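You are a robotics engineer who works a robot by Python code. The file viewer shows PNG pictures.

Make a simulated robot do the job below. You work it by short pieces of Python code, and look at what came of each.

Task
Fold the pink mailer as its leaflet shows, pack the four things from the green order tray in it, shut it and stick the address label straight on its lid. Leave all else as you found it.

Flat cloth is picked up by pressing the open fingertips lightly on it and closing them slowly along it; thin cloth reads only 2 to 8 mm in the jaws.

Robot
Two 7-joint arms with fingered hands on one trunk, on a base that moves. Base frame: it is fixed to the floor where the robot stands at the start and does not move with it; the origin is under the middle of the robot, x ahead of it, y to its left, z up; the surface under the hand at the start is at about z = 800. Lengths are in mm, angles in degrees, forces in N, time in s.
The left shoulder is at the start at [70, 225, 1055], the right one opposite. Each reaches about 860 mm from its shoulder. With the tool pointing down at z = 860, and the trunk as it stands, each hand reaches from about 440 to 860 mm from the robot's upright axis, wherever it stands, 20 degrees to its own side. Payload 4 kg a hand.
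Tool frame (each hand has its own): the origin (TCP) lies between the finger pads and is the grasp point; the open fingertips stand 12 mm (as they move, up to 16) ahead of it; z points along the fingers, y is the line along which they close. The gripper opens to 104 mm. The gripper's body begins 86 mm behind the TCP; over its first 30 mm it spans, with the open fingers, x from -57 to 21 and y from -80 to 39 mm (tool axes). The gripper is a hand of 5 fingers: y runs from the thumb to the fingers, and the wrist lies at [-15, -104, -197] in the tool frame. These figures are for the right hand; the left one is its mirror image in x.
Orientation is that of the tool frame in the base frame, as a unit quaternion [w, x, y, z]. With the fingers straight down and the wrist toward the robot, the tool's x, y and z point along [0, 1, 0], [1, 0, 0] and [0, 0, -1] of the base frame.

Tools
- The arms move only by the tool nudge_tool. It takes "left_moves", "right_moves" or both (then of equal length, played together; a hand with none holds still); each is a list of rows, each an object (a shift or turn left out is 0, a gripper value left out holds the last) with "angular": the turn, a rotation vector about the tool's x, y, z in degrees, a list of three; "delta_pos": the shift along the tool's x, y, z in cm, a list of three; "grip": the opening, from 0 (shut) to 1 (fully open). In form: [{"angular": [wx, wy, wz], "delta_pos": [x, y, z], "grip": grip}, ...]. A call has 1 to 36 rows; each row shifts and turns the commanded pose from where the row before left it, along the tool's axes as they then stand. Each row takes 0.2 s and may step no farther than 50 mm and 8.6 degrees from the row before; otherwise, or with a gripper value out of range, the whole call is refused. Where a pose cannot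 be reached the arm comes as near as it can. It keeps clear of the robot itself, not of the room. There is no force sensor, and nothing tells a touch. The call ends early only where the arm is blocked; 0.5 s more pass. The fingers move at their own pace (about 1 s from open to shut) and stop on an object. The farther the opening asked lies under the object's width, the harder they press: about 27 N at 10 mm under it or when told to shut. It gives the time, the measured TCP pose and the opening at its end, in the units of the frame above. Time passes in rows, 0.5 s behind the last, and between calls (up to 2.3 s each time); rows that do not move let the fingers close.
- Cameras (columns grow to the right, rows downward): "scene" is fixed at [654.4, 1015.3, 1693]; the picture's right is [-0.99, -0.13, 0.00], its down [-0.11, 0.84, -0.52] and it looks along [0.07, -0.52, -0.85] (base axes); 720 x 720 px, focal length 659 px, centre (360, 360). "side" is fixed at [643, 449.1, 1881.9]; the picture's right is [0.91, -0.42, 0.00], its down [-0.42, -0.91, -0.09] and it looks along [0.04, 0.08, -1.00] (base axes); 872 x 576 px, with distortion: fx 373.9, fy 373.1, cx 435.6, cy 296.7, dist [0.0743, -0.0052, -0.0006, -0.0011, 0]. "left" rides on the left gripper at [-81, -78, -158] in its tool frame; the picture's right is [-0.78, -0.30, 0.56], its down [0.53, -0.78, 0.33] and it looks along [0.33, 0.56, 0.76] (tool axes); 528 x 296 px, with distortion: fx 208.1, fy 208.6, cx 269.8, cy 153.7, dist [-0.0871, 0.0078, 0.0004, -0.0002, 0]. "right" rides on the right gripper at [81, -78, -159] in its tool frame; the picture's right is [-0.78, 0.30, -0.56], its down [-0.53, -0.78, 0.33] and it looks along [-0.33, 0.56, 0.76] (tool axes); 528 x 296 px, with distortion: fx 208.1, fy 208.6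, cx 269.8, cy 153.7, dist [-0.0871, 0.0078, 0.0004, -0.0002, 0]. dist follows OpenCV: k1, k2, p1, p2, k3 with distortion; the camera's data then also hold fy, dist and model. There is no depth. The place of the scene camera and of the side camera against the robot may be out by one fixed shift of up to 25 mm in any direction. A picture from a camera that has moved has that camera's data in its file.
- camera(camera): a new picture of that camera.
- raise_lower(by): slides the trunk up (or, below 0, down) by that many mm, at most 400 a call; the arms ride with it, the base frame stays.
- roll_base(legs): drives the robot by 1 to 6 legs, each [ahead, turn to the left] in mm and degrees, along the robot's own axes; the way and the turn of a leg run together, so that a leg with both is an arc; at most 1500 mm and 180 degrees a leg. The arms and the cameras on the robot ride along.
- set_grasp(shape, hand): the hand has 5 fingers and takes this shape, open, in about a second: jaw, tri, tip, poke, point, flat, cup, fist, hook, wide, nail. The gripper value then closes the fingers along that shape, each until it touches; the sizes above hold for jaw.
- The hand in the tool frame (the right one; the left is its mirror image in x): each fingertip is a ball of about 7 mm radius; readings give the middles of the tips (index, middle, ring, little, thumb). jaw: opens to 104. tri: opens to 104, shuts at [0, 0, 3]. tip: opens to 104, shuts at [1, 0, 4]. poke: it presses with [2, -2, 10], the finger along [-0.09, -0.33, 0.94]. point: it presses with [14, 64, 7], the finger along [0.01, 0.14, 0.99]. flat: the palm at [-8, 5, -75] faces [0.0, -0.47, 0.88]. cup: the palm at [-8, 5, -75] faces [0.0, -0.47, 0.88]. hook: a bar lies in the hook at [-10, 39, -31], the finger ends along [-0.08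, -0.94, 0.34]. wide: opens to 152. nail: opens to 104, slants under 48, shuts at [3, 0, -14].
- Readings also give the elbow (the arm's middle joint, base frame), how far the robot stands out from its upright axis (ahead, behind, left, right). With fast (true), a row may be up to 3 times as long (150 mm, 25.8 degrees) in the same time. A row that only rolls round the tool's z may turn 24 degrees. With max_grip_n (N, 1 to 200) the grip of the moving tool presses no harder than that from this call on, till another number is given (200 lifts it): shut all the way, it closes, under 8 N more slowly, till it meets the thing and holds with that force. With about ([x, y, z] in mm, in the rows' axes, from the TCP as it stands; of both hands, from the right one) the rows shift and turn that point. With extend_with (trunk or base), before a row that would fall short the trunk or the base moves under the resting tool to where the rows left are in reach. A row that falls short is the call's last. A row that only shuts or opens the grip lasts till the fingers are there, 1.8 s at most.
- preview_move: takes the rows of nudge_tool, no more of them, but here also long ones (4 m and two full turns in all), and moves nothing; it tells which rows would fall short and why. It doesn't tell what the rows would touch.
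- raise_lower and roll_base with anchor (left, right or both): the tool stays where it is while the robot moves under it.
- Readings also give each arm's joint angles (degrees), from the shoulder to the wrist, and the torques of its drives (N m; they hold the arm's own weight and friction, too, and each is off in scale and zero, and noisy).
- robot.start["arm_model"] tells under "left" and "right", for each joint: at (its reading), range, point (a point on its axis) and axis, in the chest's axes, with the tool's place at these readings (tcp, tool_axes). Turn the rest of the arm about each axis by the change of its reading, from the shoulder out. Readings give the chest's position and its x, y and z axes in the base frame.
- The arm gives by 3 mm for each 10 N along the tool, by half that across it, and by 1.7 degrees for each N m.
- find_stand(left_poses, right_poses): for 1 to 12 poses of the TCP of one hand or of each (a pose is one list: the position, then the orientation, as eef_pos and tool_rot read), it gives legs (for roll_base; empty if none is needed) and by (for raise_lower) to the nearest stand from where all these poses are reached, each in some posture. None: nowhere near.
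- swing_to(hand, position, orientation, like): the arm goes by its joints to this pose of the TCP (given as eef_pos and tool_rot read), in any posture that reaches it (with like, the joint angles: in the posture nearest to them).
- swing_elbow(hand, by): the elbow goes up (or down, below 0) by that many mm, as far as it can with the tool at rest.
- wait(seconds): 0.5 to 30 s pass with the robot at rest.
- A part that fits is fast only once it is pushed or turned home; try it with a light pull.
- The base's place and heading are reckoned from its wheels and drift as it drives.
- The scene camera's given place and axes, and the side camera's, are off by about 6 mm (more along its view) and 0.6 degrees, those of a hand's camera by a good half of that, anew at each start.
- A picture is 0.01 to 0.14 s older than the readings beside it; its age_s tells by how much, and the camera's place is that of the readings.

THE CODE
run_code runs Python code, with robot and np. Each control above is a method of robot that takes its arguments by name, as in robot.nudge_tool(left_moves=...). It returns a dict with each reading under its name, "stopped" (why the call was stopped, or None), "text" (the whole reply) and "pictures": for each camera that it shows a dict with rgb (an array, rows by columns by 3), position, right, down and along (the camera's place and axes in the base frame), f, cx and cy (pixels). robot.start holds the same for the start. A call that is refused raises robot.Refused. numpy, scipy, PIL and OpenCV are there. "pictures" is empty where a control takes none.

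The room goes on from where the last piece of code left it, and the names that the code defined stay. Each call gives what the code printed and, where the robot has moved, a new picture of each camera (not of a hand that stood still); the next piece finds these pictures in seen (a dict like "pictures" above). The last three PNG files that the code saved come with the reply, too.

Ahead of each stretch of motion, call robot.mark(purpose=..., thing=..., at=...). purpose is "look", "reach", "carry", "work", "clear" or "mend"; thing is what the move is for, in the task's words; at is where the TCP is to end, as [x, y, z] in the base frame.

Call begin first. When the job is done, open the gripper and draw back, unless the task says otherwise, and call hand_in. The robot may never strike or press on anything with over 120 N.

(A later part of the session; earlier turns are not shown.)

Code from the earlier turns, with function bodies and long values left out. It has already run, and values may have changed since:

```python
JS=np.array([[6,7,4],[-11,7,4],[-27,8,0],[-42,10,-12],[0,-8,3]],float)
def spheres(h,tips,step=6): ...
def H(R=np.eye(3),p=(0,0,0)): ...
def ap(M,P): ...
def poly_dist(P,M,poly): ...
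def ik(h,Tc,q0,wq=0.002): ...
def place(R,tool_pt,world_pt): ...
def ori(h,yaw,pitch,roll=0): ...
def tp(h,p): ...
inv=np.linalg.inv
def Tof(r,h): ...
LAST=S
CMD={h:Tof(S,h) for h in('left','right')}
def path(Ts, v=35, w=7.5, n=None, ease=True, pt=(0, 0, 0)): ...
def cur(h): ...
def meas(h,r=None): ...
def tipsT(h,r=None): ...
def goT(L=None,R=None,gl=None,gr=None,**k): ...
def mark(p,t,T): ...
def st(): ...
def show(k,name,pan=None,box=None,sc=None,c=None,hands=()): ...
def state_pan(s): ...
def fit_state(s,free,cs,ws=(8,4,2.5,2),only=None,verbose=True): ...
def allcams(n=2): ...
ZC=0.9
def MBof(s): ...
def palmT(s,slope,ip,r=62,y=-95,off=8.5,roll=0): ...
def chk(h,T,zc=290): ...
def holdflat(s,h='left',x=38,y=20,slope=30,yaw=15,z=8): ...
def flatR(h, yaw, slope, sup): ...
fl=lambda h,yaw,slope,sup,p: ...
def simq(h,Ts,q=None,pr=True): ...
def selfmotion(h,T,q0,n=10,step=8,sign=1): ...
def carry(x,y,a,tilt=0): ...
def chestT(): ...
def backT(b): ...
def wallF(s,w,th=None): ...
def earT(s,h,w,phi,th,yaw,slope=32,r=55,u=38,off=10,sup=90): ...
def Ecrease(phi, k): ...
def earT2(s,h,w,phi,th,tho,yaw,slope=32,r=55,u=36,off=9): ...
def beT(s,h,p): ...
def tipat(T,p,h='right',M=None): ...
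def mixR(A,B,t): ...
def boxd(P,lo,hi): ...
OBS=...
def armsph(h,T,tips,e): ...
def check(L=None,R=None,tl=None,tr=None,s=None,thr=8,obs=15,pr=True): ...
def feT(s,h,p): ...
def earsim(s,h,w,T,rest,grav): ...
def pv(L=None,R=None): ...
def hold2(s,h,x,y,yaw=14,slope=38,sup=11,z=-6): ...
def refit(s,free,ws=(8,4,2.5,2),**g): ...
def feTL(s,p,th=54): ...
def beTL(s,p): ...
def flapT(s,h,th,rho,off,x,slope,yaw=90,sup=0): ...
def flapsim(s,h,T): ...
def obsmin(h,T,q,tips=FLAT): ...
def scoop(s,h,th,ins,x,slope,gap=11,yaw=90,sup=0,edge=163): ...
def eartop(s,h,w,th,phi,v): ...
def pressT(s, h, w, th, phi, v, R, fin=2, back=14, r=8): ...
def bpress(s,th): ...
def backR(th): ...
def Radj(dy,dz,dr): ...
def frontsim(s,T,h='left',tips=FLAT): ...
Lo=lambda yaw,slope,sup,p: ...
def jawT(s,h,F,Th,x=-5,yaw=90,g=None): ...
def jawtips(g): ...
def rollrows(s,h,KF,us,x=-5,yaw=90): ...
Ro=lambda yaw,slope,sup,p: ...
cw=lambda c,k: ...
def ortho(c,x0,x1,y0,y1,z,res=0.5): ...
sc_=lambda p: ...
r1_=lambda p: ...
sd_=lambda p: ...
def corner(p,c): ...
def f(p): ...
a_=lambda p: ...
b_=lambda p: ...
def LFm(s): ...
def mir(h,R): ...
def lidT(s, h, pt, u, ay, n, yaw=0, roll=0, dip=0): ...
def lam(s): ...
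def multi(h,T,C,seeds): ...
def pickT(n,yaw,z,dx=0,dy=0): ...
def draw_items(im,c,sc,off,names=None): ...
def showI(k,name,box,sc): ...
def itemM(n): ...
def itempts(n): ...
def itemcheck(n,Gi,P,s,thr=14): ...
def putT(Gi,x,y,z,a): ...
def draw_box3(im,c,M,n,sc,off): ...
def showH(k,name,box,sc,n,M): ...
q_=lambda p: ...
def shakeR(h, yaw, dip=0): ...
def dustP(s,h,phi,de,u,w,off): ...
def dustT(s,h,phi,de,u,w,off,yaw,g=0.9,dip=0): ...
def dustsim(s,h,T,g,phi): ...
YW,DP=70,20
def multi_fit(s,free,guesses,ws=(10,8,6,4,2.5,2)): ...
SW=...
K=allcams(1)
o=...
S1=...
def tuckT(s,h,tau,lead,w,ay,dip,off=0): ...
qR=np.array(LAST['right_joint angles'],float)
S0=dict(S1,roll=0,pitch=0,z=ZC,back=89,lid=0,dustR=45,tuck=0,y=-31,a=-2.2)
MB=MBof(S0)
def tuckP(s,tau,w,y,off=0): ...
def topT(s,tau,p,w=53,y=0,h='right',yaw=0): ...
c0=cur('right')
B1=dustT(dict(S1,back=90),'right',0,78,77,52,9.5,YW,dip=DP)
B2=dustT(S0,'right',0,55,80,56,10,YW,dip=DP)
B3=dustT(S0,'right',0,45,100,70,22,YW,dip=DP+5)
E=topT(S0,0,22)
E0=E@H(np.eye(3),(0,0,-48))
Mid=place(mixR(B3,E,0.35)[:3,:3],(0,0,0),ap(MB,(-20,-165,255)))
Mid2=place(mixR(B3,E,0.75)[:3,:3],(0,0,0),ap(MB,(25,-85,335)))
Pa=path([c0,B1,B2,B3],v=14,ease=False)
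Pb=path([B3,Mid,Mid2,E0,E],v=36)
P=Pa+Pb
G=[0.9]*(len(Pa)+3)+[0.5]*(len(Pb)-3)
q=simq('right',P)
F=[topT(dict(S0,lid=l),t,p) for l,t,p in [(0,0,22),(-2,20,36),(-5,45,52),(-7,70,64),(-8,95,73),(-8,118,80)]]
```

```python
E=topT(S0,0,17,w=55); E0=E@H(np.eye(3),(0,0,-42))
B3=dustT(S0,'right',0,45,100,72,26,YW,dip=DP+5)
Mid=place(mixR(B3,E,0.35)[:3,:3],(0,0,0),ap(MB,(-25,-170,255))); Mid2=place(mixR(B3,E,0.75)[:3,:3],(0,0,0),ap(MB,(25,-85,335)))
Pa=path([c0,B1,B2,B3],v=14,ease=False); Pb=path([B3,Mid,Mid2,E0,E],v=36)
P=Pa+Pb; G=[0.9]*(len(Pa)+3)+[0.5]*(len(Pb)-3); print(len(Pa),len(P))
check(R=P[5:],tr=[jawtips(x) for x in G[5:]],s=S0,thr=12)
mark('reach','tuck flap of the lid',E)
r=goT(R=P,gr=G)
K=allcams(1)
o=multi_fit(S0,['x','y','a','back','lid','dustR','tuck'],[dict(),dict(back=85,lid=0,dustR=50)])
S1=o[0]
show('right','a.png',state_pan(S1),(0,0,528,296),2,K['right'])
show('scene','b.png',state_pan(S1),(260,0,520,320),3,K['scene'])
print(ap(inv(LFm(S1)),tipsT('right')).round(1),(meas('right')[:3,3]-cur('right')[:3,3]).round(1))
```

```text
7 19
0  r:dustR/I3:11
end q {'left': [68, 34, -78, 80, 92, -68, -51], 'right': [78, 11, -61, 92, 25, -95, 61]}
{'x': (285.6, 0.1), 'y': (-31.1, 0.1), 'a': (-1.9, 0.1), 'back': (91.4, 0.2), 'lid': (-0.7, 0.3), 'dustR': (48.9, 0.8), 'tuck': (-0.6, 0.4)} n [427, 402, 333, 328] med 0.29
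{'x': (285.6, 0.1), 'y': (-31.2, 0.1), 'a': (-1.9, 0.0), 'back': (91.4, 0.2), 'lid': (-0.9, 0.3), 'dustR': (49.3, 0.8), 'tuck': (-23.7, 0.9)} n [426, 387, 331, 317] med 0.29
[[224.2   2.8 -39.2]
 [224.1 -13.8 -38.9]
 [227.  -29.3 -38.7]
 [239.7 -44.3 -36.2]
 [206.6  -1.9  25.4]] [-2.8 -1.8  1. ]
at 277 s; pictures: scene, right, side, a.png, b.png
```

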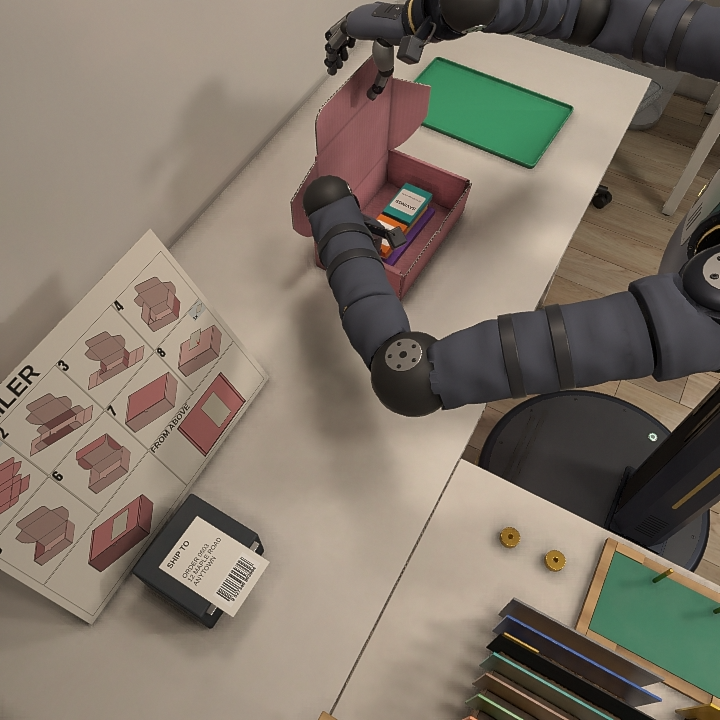

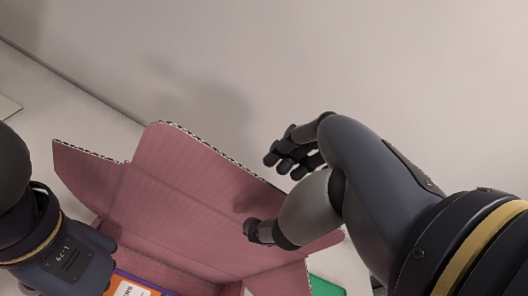

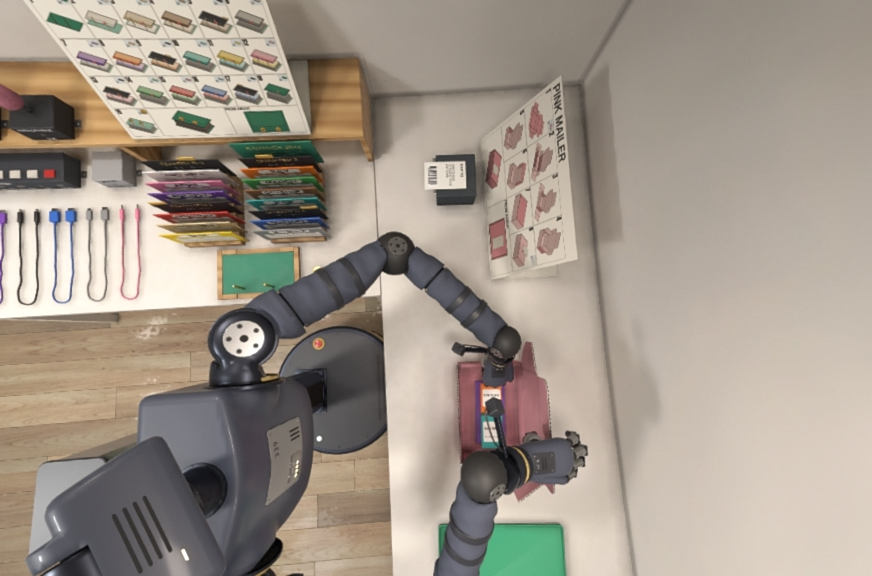

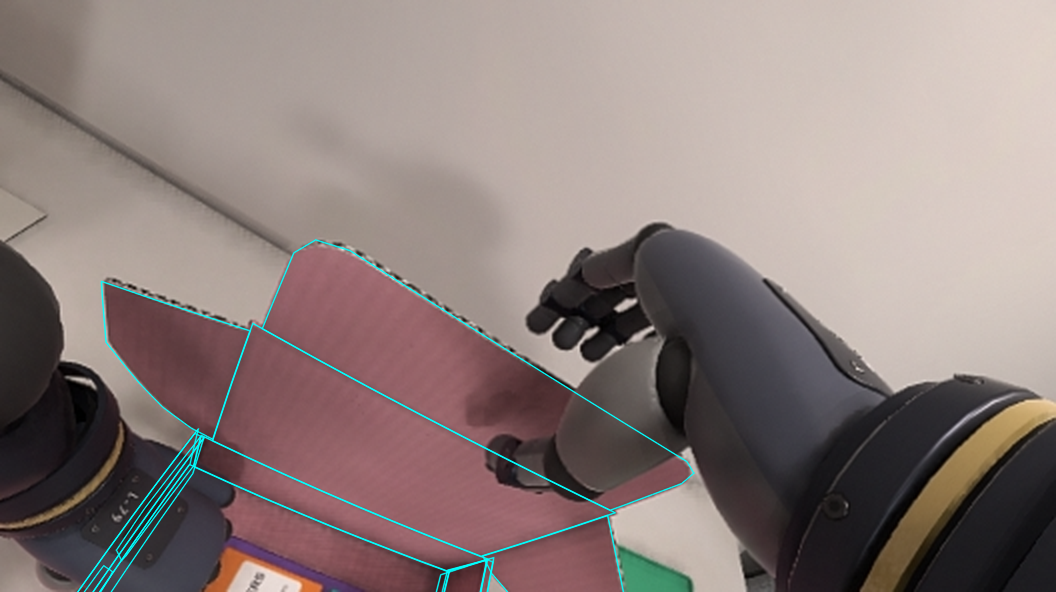

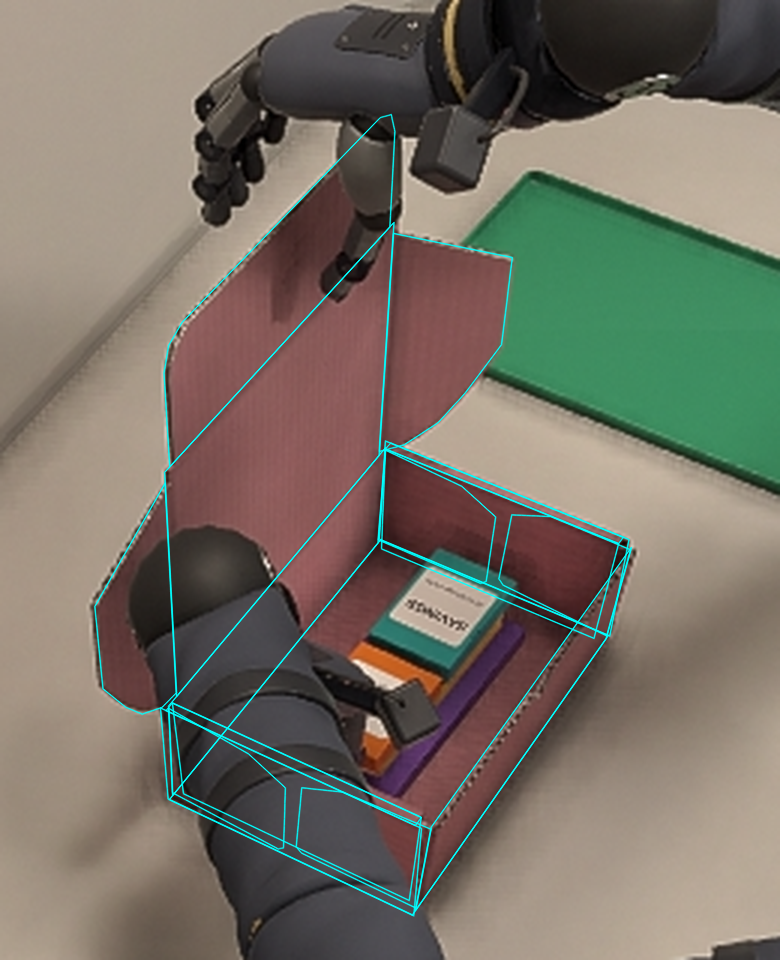

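```python
ST=dict(S1,tuck=0); MB=MBof(ST)
CMD['right'][:3,3]=Tof(LAST,'right')[:3,3]
c0=cur('right')
KT=[(-2,3,17),(-4,22,34),(-7,45,50),(-9,70,62),(-10,95,72),(-10,120,82)]
F=[topT(dict(ST,lid=l),t,p,w=55,y=-2) for l,t,p in KT]
print(ap(inv(MB),c0[:3,3]).round(),[ap(inv(MB),T[:3,3]).round().tolist() for T in F])
P=path([c0]+F[1:4],v=12,w=6); print(len(P))
mark('work','tuck flap of the lid',F[-1])
r=goT(R=[c0]+P,gr=[0.0]*(len(P)+1),max_grip_n=16)
print(r['right_gripper_width'])
K=allcams(1)
o=multi_fit(ST,['x','y','a','back','lid','tuck'],[dict(lid=-9,tuck=70),dict(back=85,lid=0,tuck=70)])
S1=o[0]
show('right','a.png',state_pan(S1),(0,0,528,296),2,K['right'])
show('scene','b.png',state_pan(S1),(260,0,520,320),3,K['scene'])
print(ap(inv(state_pan(S1)['tuck'][0]),tipsT('right')).round(1)-[319.7,0,0],(meas('right')[:3,3]-cur('right')[:3,3]).round(1))
```

```text
[ 83.  -2. 297.] [[78.0, -2.0, 296.0], [67.0, -2.0, 292.0], [58.0, -2.0, 282.0], [50.0, -2.0, 263.0], [46.0, -2.0, 240.0], [50.0, -2.0, 216.0]]
9
1.0
{'x': (285.9, 0.1), 'y': (-31.3, 0.1), 'a': (-2.1, 0.1), 'back': (82.2, 0.3), 'lid': (6.2, 0.4), 'tuck': (62.1, 0.3)} n [369, 408, 343, 122] med 0.28
{'x': (285.9, 0.1), 'y': (-31.3, 0.1), 'a': (-2.1, 0.1), 'back': (82.1, 0.3), 'lid': (6.2, 0.4), 'tuck': (62.1, 0.3)} n [369, 409, 341, 122] med 0.28
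[[ 54.8   3.5  -6.3]
 [ 54.5 -12.2  -6.1]
 [ 56.5 -28.4  -6.6]
 [ 70.3 -43.1  -7.6]
 [ 55.6  -1.4   7.1]] [-2.4  0.5  2.9]
at 281 s; pictures: scene, right, side, a.png, b.png
```

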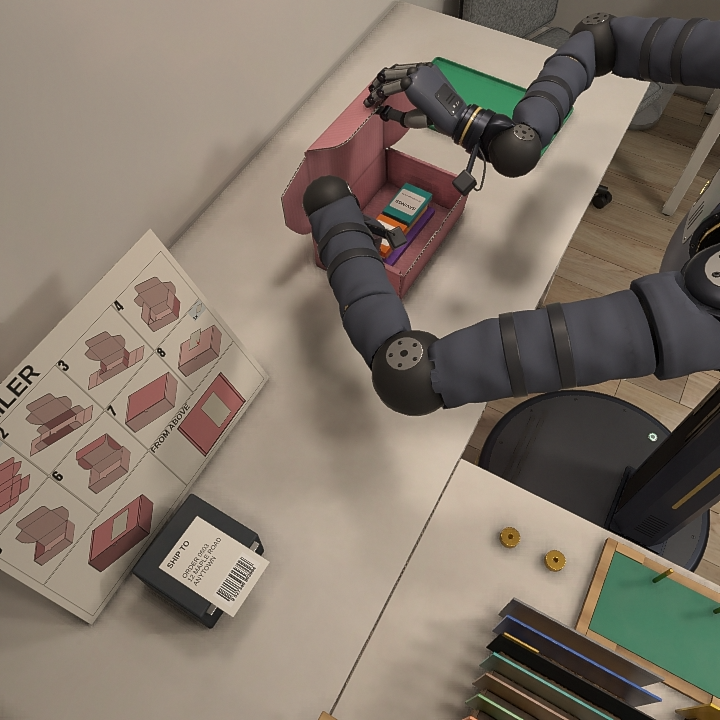

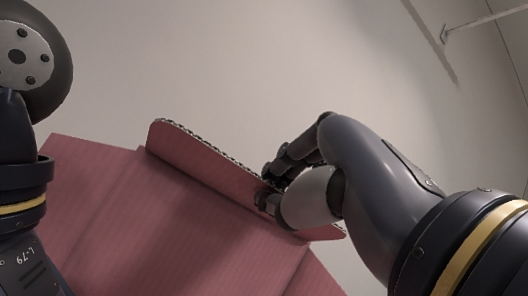

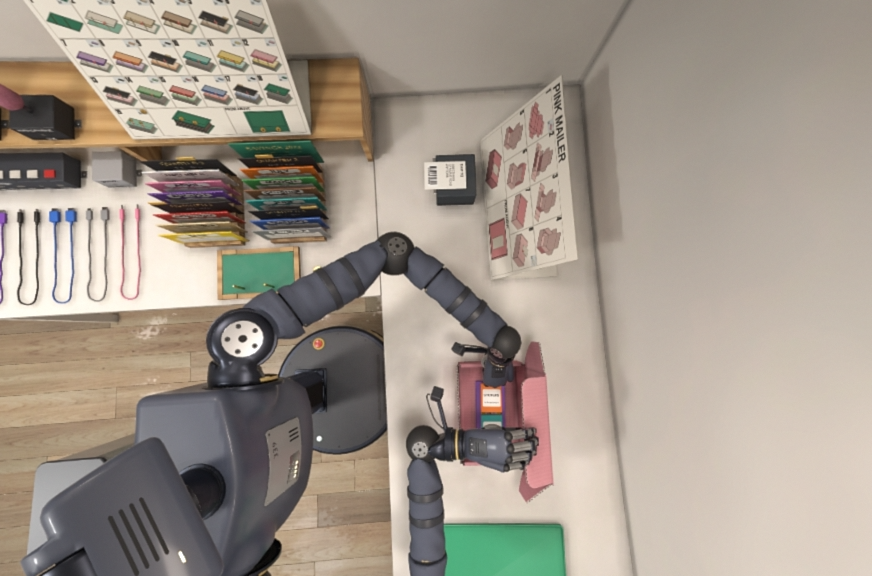

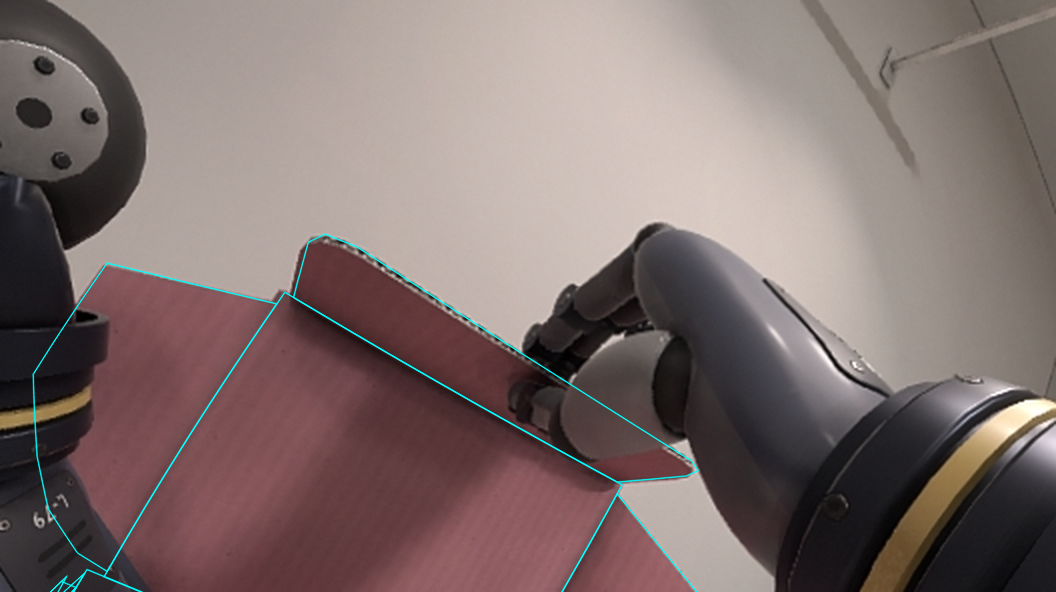

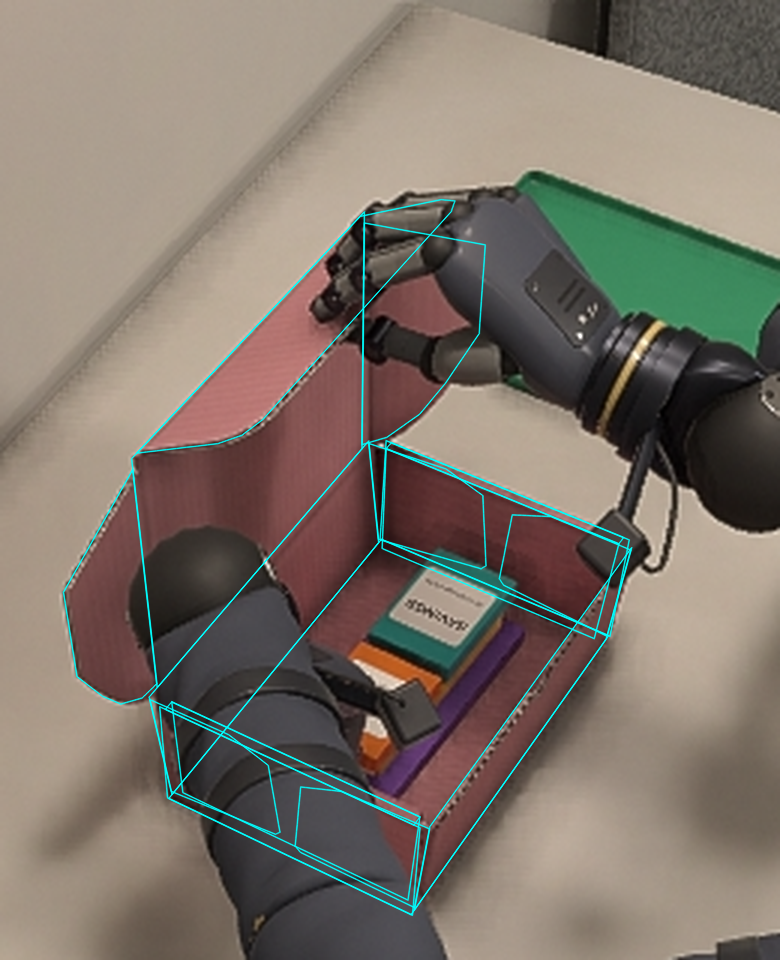

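```python
c0=cur('right'); off=meas('right')[:3,3]-c0[:3,3]
KT=[(84,4,80,72),(85,2,100,81),(86,1,120,89)]
F=[H(np.eye(3),-off)@topT(dict(S1,back=b,lid=l),t,p,w=55,y=-2) for b,l,t,p in KT]
print(ap(inv(MB),c0[:3,3]).round(),[ap(inv(MB),T[:3,3]).round().tolist() for T in F])
P=path([c0]+F,v=11,w=6); print(len(P)); check(R=P,s=dict(S1,tuck=0,dustR=49),thr=0)
r=goT(R=P)
print(r['right_gripper_width'])
K=allcams(1)
o=multi_fit(S1,['x','y','a','back','lid','tuck'],[dict(back=85,lid=1,tuck=115),dict(back=82,lid=6,tuck=108)])
S1=o[0]
show('right','a.png',state_pan(S1),(0,0,528,296),2,K['right'])
show('scene','b.png',state_pan(S1),(260,0,520,320),3,K['scene'])
print(ap(inv(state_pan(S1)['tuck'][0]),tipsT('right')).round(1)-[319.7,0,0],(meas('right')[:3,3]-cur('right')[:3,3]).round(1))
```

```text
[ 50.  -2. 263.] [[42.0, -3.0, 247.0], [42.0, -3.0, 228.0], [46.0, -3.0, 210.0]]
7
end q {'left': [68, 34, -79, 80, 92, -68, -51], 'right': [60, 16, -102, 90, -67, -96, 108]}
0.3
{'x': (286.1, 0.1), 'y': (-31.4, 0.1), 'a': (-2.0, 0.1), 'back': (82.8, 0.3), 'lid': (5.0, 0.5), 'tuck': (117.3, 0.3)} n [244, 451, 326, 100] med 0.45
{'x': (286.1, 0.1), 'y': (-31.4, 0.1), 'a': (-2.0, 0.1), 'back': (82.8, 0.3), 'lid': (5.0, 0.5), 'tuck': (117.3, 0.3)} n [244, 451, 326, 99] med 0.45
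[[ 51.8   2.1  -5.4]
 [ 51.3 -12.5  -6.1]
 [ 54.9 -29.2  -5.4]
 [ 65.1 -45.2 -12.2]
 [ 58.4  -1.7   6.9]] [-0.5 -0.2  5.1]
at 283 s; pictures: scene, right, side, a.png, b.png
```

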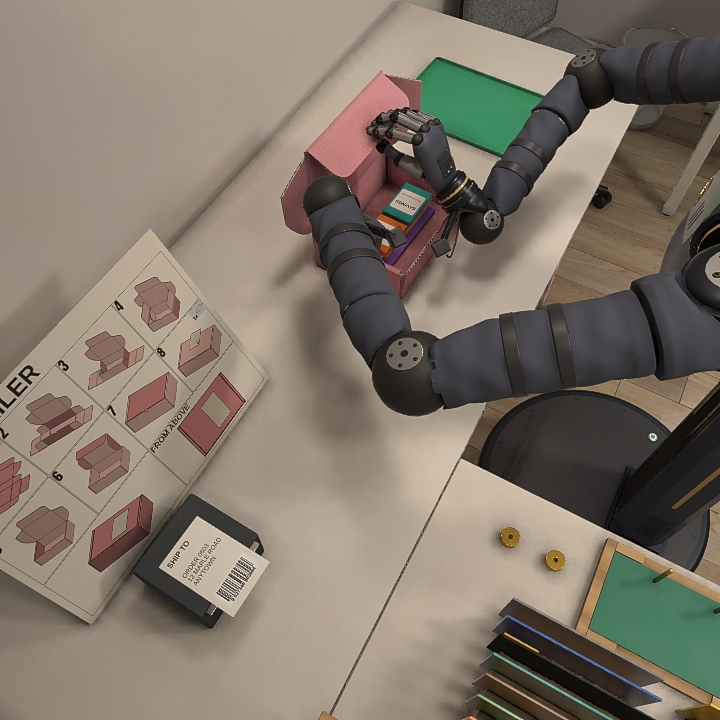

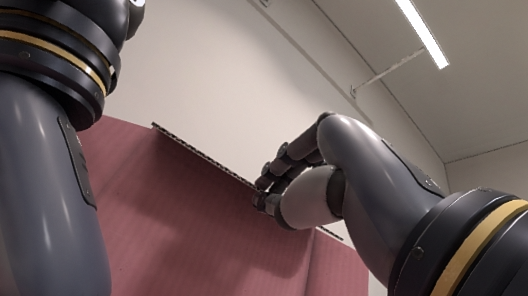

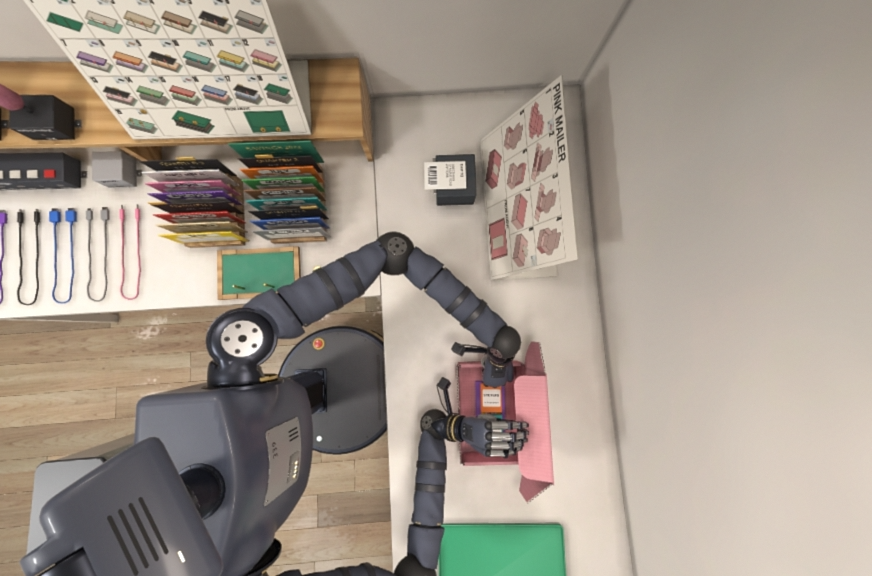

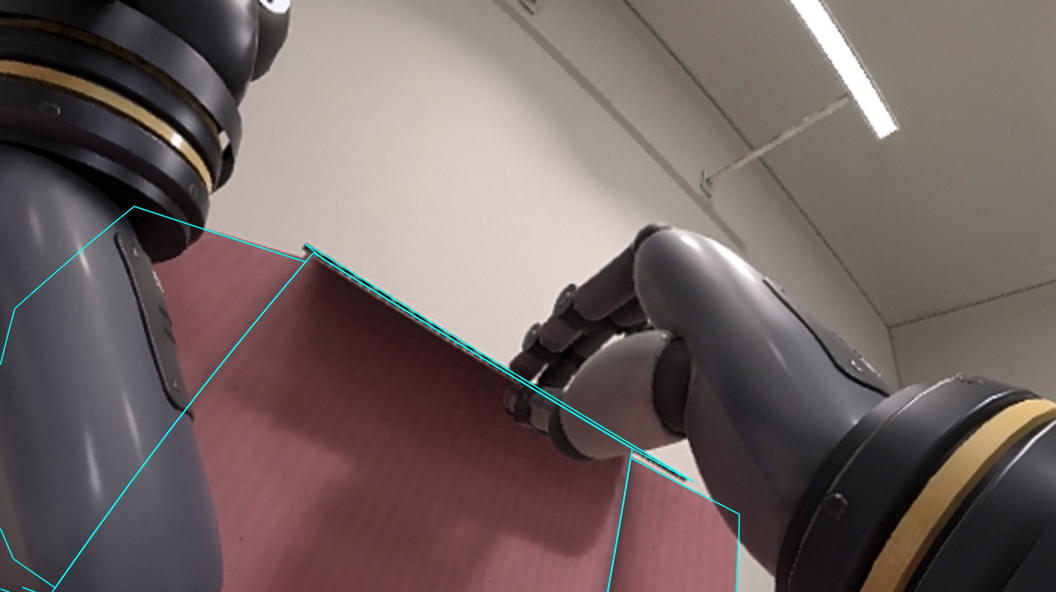

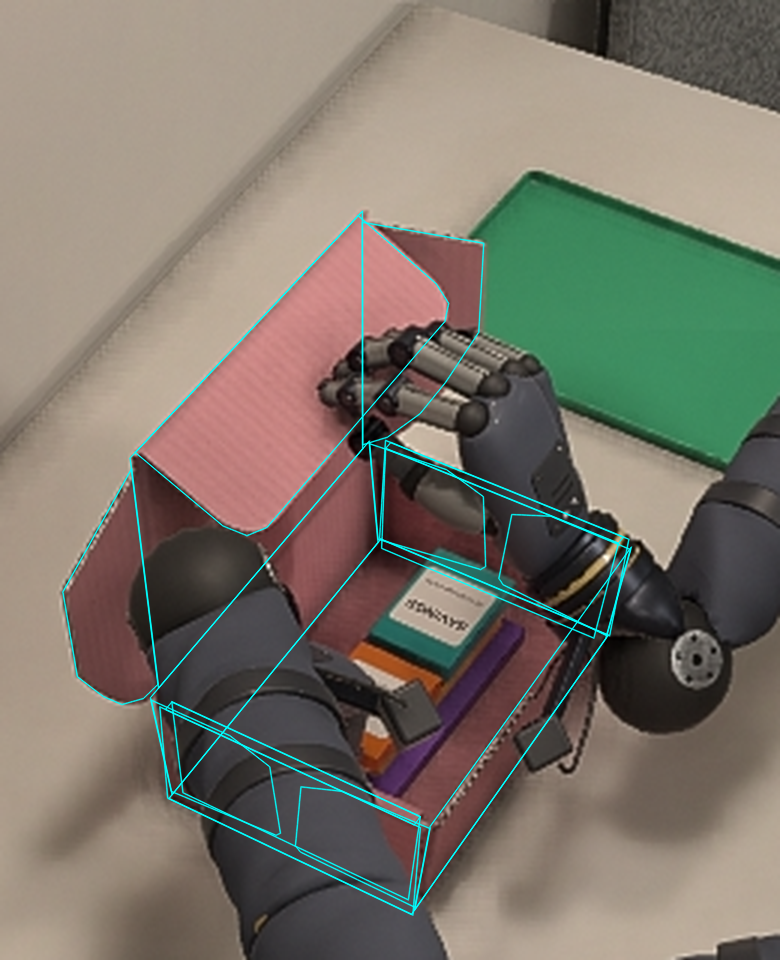

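```python
ST=dict(S1,dustR=49,dustL=0); MB=MBof(ST)
def Vb(s,h,de,u,w,off,yaw,g,dip=15):
    d=np.radians(de); return lidT(s,h,jawtips(g)[4],u,114.6+w*np.cos(d)+off*np.sin(d),w*np.sin(d)-off*np.cos(d),yaw=yaw,dip=dip)
def dustsim2(s,h,T,g,pre='T'):
    sp,tag=spheres(h,jawtips(g)); Q=ap(inv(LFm(s))@T,sp[:,:3]); sy=1 if h=='left' else -1; a=sy*Q[:,1]-114.6; rr=np.hypot(a,Q[:,2]); rad=sp[:,3]+0.8
    wm=np.interp(Q[:,0],[3,6,20,40,72,130,153],[0,15,35,50,69,69,0],left=-99,right=-99); ex=np.maximum(rr-wm,0); ok=(ex<rad)&np.array([t[0] in pre for t in tag])
    if not ok.any(): return None
    ph=(np.degrees(np.arctan2(Q[:,2],a))+np.degrees(np.sqrt(np.maximum(rad**2-ex**2,0))/np.maximum(np.minimum(rr,wm),1)))[ok]; i=ph.argmax(); return round(ph[i]),str(tag[ok][i]),'u',round(Q[ok][i,0]),'w',round(rr[ok][i])
LEAF=(H(np.array([[0.485,0,0.874],[0,1,0],[0.874,0,-0.485]]),(321,326,0)),[(0,0),(302,0),(302,420),(0,420)])
def leafd(h,T,g,e=None):
    sp,tag=spheres(h,jawtips(g)); d=poly_dist(ap(T,sp[:,:3]),*LEAF)-sp[:,3]; return round(d.min()),str(tag[d.argmin()])
OBS['stand']=(np.array([470,315,0]),np.array([620,800,330]))
gv=0.46
SW=[Vb(ST,'left',de,108,w,o_,yw,gv) for de,w,o_,yw in [(0,54,22,10),(0,54,10,10),(25,53,9,14),(50,51,9,19),(75,49,10,23),(96,47,11,26)]]
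for T in SW: print(ap(inv(LFm(ST))@T,tp('left',jawtips(gv))).round().tolist(),dustsim2(ST,'left',T,gv),leafd('left',T,gv))
c0=cur('left'); Bc=inv(MB)@c0; print(Bc[:3,3].round(1))
U1=MB@place(ori('left',90,-11),(0,0,0),(-5,126,34)); U2=MB@place(ori('left',90,-3),(0,0,0),(-14,127,66)); U3=MB@place(ori('left',90,14),(0,0,0),(-22,136,104))
A0=Vb(ST,'left',0,108,92,24,8,gv)
U4=place(mixR(U3,A0,0.5)[:3,:3],(0,0,0),ap(MB,(15,205,150))); U5=place(mixR(U3,A0,0.88)[:3,:3],(0,0,0),ap(MB,(85,222,182)))
P=path([c0,U1,U2,U3,U4,U5,A0,SW[0]],v=32); G=[0.22]*6+[gv]*(len(P)-6); print(len(P))
check(L=P,tl=[jawtips(x) for x in G],s=ST,thr=10); print([leafd('left',T,gv)[0] for T in P]); q=simq('left',P); simq('left',SW,q)
```

```text
[[114.0, 155.0, -83.0], [97.0, 159.0, -84.0], [82.0, 167.0, -87.0], [72.0, 185.0, -89.0], [108.0, 169.0, -22.0]] (-7, 'T2', 'u', 114, 'w', 76) (-3, 'wrist')
[[114.0, 155.0, -71.0], [97.0, 159.0, -72.0], [82.0, 167.0, -75.0], [72.0, 185.0, -77.0], [108.0, 169.0, -10.0]] (3, 'T2', 'u', 114, 'w', 74) (6, 'wrist')
[[114.0, 149.0, -46.0], [97.0, 153.0, -47.0], [82.0, 160.0, -50.0], [72.0, 178.0, -54.0], [108.0, 166.0, 14.0]] (24, 'T3', 'u', 108, 'w', 54) (17, 'wrist')
[[114.0, 131.0, -25.0], [97.0, 135.0, -27.0], [82.0, 143.0, -30.0], [72.0, 160.0, -36.0], [108.0, 154.0, 33.0]] (49, 'T3', 'u', 108, 'w', 52) (24, 'wrist')
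[[114.0, 110.0, -12.0], [97.0, 114.0, -14.0], [82.0, 121.0, -18.0], [72.0, 138.0, -25.0], [108.0, 137.0, 45.0]] (73, 'T3', 'u', 108, 'w', 50) (28, 'wrist')
[[114.0, 91.0, -7.0], [97.0, 94.0, -9.0], [82.0, 101.0, -14.0], [72.0, 118.0, -22.0], [108.0, 121.0, 48.0]] (93, 'T3', 'u', 108, 'w', 48) (28, 'wrist')
[ -6.7 121.8  32. ]
20
0  l:feL/I3:9 l:beL/M3:9 l:outL/M3:10 l:inL/M3:3
1  l:feL/I3:8 l:beL/R3:10 l:outL/M3:10 l:brL/R3:6 l:inL/M3:3
2  l:outL/M3:10 l:brL/M3:5 l:inL/M3:5
19  l:dustL/T2:8
end q {'left': [66, 31, -62, 39, 145, -59, -8], 'right': [60, 16, -102, 90, -66, -96, 108]}
[164, 156, 143, 129, 119, 108, 97, 86, 76, 68, 63, 56, 47, 38, 28, 18, 2, -13, -10, -3]
   ([68, 36, -77, 80, 95, -68, -53], [65, 369, 279], 0)
   ([61, 45, -64, 84, 115, -66, -67], [24, 415, 269], 0)
   ([59, 48, -61, 77, 126, -68, -57], [13, 425, 269], 0)
   ([58, 48, -59, 68, 135, -70, -47], [9, 428, 267], 0)
   ([58, 48, -58, 62, 142, -67, -32], [10, 427, 267], 0)
   ([60, 45, -59, 55, 146, -61, -16], [24, 414, 267], 0)
   ([66, 32, -62, 37, 145, -61, -8], [74, 350, 272], 0)
   ([66, 31, -62, 39, 145, -59, -8], [74, 349, 270], 0)
   ([66, 31, -62, 39, 145, -59, -8], [74, 349, 270], 0)
   ([64, 35, -62, 46, 145, -56, -6], [62, 365, 266], 0)
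   ([63, 37, -62, 50, 145, -58, -6], [53, 377, 264], 0)
   ([63, 37, -63, 52, 146, -61, -6], [53, 376, 263], 0)
   ([63, 35, -63, 53, 145, -63, -7], [58, 369, 262], 0)
   ([64, 33, -64, 51, 145, -65, -7], [66, 357, 262], 0)
   ([64, 33, -64, 51, 145, -65, -7], [66, 357, 262], 0)
at 283 s; pictures: none, as the robot has not moved
```

```python
DPL=25
SW=[Vb(ST,'left',de,108,w,o_,yw,gv,DPL) for de,w,o_,yw in [(0,54,24,-12),(0,54,13,-10),(25,53,10,0),(50,51,9,10),(75,49,10,19),(97,47,11,25)]]
for T in SW: print(ap(inv(LFm(ST))@T,tp('left',jawtips(gv))).round().tolist(),dustsim2(ST,'left',T,gv),leafd('left',T,gv))
A0=Vb(ST,'left',0,110,90,24,-14,gv,DPL)
U4=place(mixR(U3,A0,0.5)[:3,:3],(0,0,0),ap(MB,(15,200,150))); U5=place(mixR(U3,A0,0.88)[:3,:3],(0,0,0),ap(MB,(85,216,184)))
P=path([c0,U1,U2,U3,U4,U5,A0,SW[0]],v=32); G=[0.22]*6+[gv]*(len(P)-6); print(len(P))
check(L=P,tl=[jawtips(x) for x in G],s=ST,thr=10); print([leafd('left',T,gv)[0] for T in P]); q=simq('left',P); simq('left',SW,q)
# clearance of the left hand from the packed things
Q=np.vstack([ap(MB@H(np.eye(3),(5,33,28)),itempts('orange'))])
print([round((np.linalg.norm(Q[:,None]-ap(T,spheres('left',jawtips(x))[0][:,:3])[None],axis=2)-spheres('left',jawtips(x))[0][:,3]).min()) for T,x in zip([c0]+P[:5],[0.1]+G[:5])])
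```

```text
[[113.0, 178.0, -86.0], [97.0, 185.0, -85.0], [84.0, 195.0, -84.0], [77.0, 215.0, -79.0], [108.0, 169.0, -24.0]] (-2, 'T2', 'u', 120, 'w', 76) (62, 'wrist')
[[113.0, 176.0, -75.0], [97.0, 183.0, -74.0], [84.0, 193.0, -73.0], [77.0, 213.0, -70.0], [108.0, 169.0, -13.0]] (6, 'T2', 'u', 117, 'w', 70) (65, 'palm')
[[113.0, 163.0, -50.0], [97.0, 170.0, -50.0], [84.0, 181.0, -51.0], [77.0, 201.0, -50.0], [108.0, 167.0, 13.0]] (25, 'T2', 'u', 117, 'w', 73) (63, 'wrist')
[[113.0, 140.0, -28.0], [97.0, 147.0, -29.0], [84.0, 157.0, -32.0], [77.0, 177.0, -35.0], [108.0, 154.0, 33.0]] (49, 'T3', 'u', 108, 'w', 52) (62, 'wrist')
[[113.0, 113.0, -14.0], [97.0, 120.0, -16.0], [84.0, 129.0, -20.0], [77.0, 148.0, -26.0], [108.0, 137.0, 45.0]] (73, 'T3', 'u', 108, 'w', 50) (59, 'wrist')
[[113.0, 90.0, -8.0], [97.0, 96.0, -10.0], [84.0, 105.0, -16.0], [77.0, 124.0, -24.0], [108.0, 120.0, 48.0]] (94, 'T3', 'u', 108, 'w', 48) (52, 'wrist')
22
0  l:feL/I3:9 l:beL/M3:9 l:outL/M3:10 l:inL/M3:3
1  l:feL/I3:8 l:beL/R3:10 l:outL/M3:10 l:brL/L3:7 l:inL/M3:3
2  l:outL/M3:9 l:brL/M3:4 l:inL/M3:4
21  l:dustL/T2:2
end q {'left': [71, 48, -81, 75, 123, -19, 28], 'right': [60, 16, -102, 90, -66, -96, 108]}
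[164, 156, 144, 131, 125, 122, 117, 111, 106, 102, 96, 88, 81, 74, 66, 58, 51, 44, 34, 30, 48, 62]
   ([68, 36, -77, 80, 95, -68, -53], [65, 369, 279], 0)
   ([61, 45, -65, 84, 114, -66, -66], [26, 414, 270], 0)
   ([58, 50, -61, 84, 123, -61, -56], [1, 435, 269], 0)
   ([54, 54, -58, 82, 130, -55, -46], [-20, 451, 269], 0)
   ([53, 57, -58, 83, 134, -45, -31], [-35, 463, 273], 0)
   ([55, 60, -62, 85, 134, -33, -10], [-38, 469, 285], 0)
   ([65, 55, -73, 79, 128, -23, 15], [-5, 453, 300], 0)
   ([71, 48, -81, 75, 123, -19, 28], [29, 426, 309], 0)
   ([71, 48, -81, 75, 123, -19, 28], [29, 426, 309], 0)
   ([71, 48, -81, 75, 123, -19, 28], [29, 426, 309], 0)
   ([70, 49, -79, 76, 125, -21, 26], [23, 430, 305], 0)
   ([65, 48, -70, 73, 131, -33, 13], [20, 427, 288], 0)
   ([64, 45, -67, 69, 134, -44, 5], [30, 414, 281], 0)
   ([65, 41, -66, 63, 136, -54, -1], [47, 393, 278], 0)
   ([66, 36, -66, 58, 137, -60, -4], [63, 371, 277], 0)
   ([66, 36, -66, 58, 137, -60, -4], [63, 371, 277], 0)
[8, 14, 37, 55, 70, 82]
at 283 s; pictures: none, as the robot has not moved
```

```python
DPL=27
SW=[Vb(ST,'left',de,108,w,o_,yw,gv,DPL) for de,w,o_,yw in [(0,54,24,-9),(0,54,13,-8),(25,53,10,1),(50,51,9,10),(75,49,10,19),(97,47,11,25)]]
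A0=Vb(ST,'left',0,110,88,23,-12,gv,DPL)
U4=place(mixR(U3,A0,0.5)[:3,:3],(0,0,0),ap(MB,(15,198,150))); U5=place(mixR(U3,A0,0.88)[:3,:3],(0,0,0),ap(MB,(85,212,184)))
P=[c0]+path([c0,U1,U2,U3,U4,U5,A0,SW[0]],v=32); G=[0.2]*7+[gv]*(len(P)-7); print(len(P),min(leafd('left',T,gv)[0] for T in P))
check(L=P[4:],tl=[jawtips(x) for x in G[4:]],s=ST,thr=10)
mark('reach','left dust flap of the lid',P[-1])
r=goT(L=P,gl=G)
K=allcams(1)
S1=fit_state(ST,['x','y','a','back','front','lid','tuck','dustL','outL','inL'],list(K.values()),ws=(8,6,4,2.5,2))
show('left','a.png',state_pan(S1),(0,0,528,296),2,K['left'])
show('scene','b.png',None,(260,60,520,320),3.5,K['scene'])
print(ap(inv(LFm(S1)),tipsT('left')).round(1),(meas('left')[:3,3]-cur('left')[:3,3]).round(1))
```

```text
22 31
17  l:dustL/T2:3
end q {'left': [71, 47, -78, 72, 123, -24, 25], 'right': [60, 16, -102, 90, -66, -96, 108]}
{'x': (285.6, 0.2), 'y': (-32.0, 0.1), 'a': (-1.8, 0.1), 'back': (84.9, 0.3), 'front': (85.2, 0.4), 'lid': (1.5, 0.4), 'tuck': (118.9, 0.2), 'dustL': (-1.1, 0.3), 'outL': (89.8, 0.2), 'inL': (31.3, 0.6)} n [492, 515, 292, 101] med 0.27
[[114.2 174.2 -87.8]
 [ 99.7 182.7 -87.8]
 [ 86.5 193.1 -85.9]
 [ 78.9 211.6 -86. ]
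 [108.4 169.1 -26.4]] [0.4 0.8 0.2]
at 289 s; pictures: scene, left, side, a.png, b.png
```

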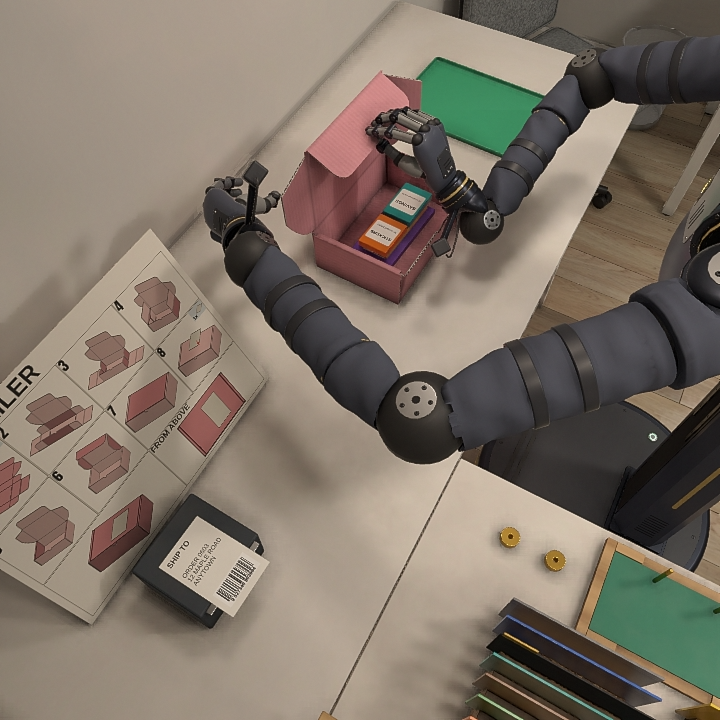

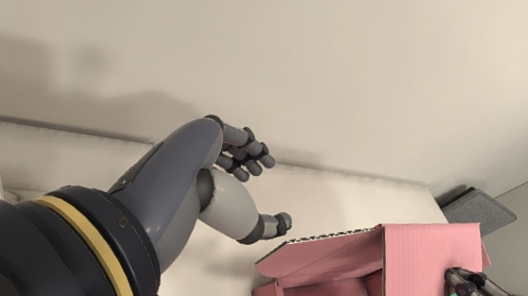

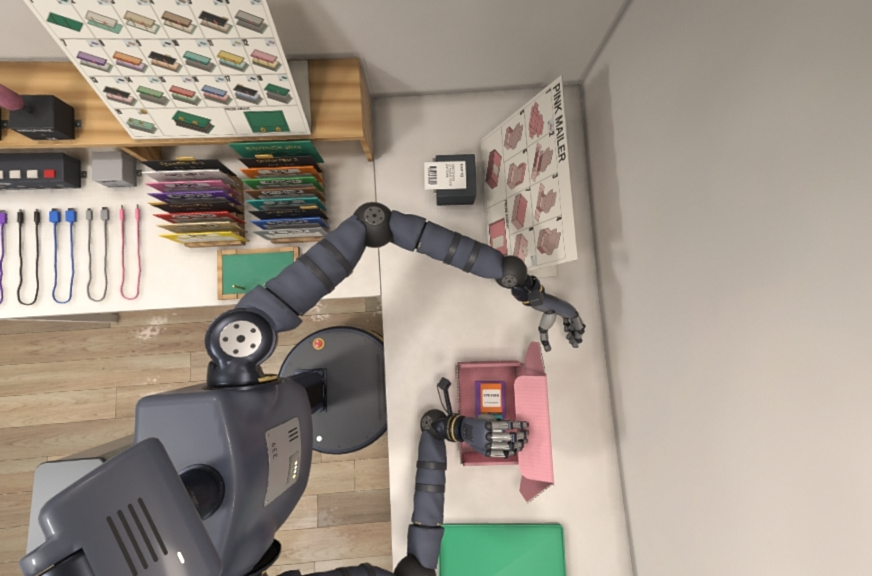

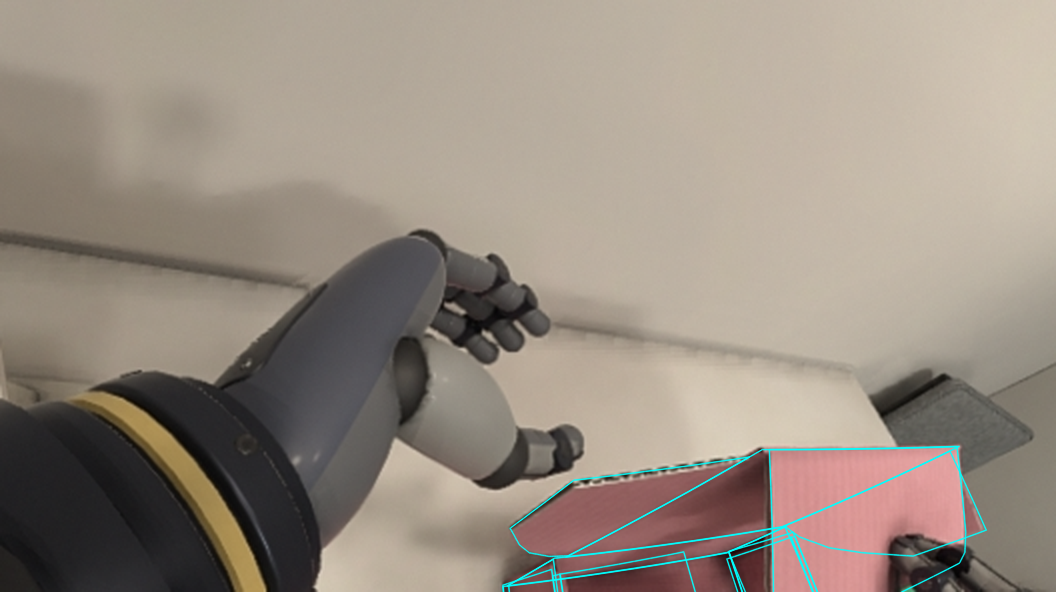

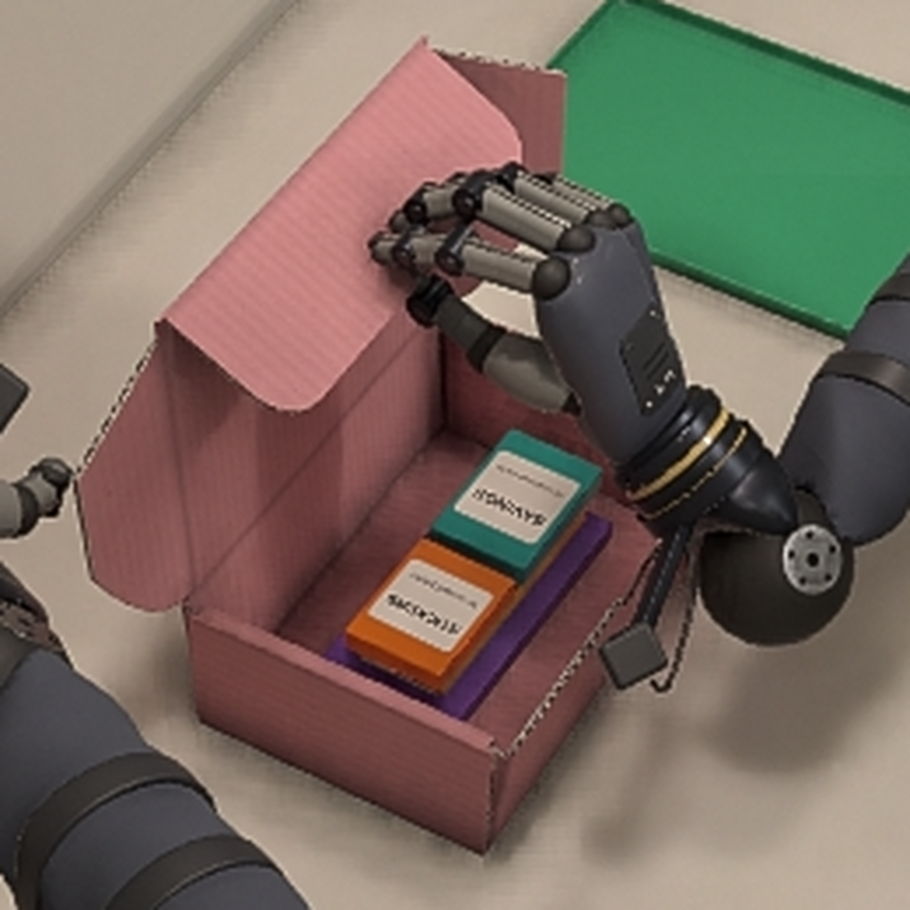

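```python
ST=dict(S1,inL=180,outL=90); MB=MBof(ST)
SW=[Vb(ST,'left',de,108,w,o_,yw,gv,DPL) for de,w,o_,yw in [(0,54,13,-8),(25,53,10,1),(50,51,9,10),(75,49,10,19),(95,47,11,24)]]
P=path([cur('left')]+SW,v=13,w=5); print(len(P))
mark('work','left dust flap of the lid',P[-1])
r=goT(L=P)
K=allcams(1)
o=multi_fit(ST,['x','y','a','back','front','lid','tuck','dustL','dustR'],[dict(dustL=90),dict(dustL=80,a=3)])
S1=o[0]
show('left','a.png',state_pan(S1),(0,0,528,296),2,K['left'])
show('scene','b.png',state_pan(S1),(260,60,520,320),3.5,K['scene'])
print(ap(inv(LFm(S1)),tipsT('left')).round(1),(meas('left')[:3,3]-cur('left')[:3,3]).round(1))
```

```text
10
{'x': (276.4, 0.2), 'y': (-38.2, 0.1), 'a': (2.8, 0.1), 'back': (84.9, 0.3), 'front': (84.6, 0.3), 'lid': (-1.3, 0.4), 'tuck': (122.5, 0.2), 'dustL': (86.3, 0.2), 'dustR': (48.7, 0.7)} n [472, 459, 314, 155] med 0.26
{'x': (276.4, 0.2), 'y': (-38.2, 0.1), 'a': (2.8, 0.1), 'back': (84.9, 0.3), 'front': (84.6, 0.3), 'lid': (-1.3, 0.4), 'tuck': (122.5, 0.2), 'dustL': (86.3, 0.2), 'dustR': (48.6, 0.7)} n [473, 458, 313, 155] med 0.26
[[113.4  90.5 -18.8]
 [ 99.3  97.6 -24.5]
 [ 86.4 107.3 -29.7]
 [ 79.5 122.1 -41.2]
 [106.3 126.   35.9]] [ 0.7  1.8 -0.7]
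at 292 s; pictures: scene, right, left, side, a.png, b.png
```

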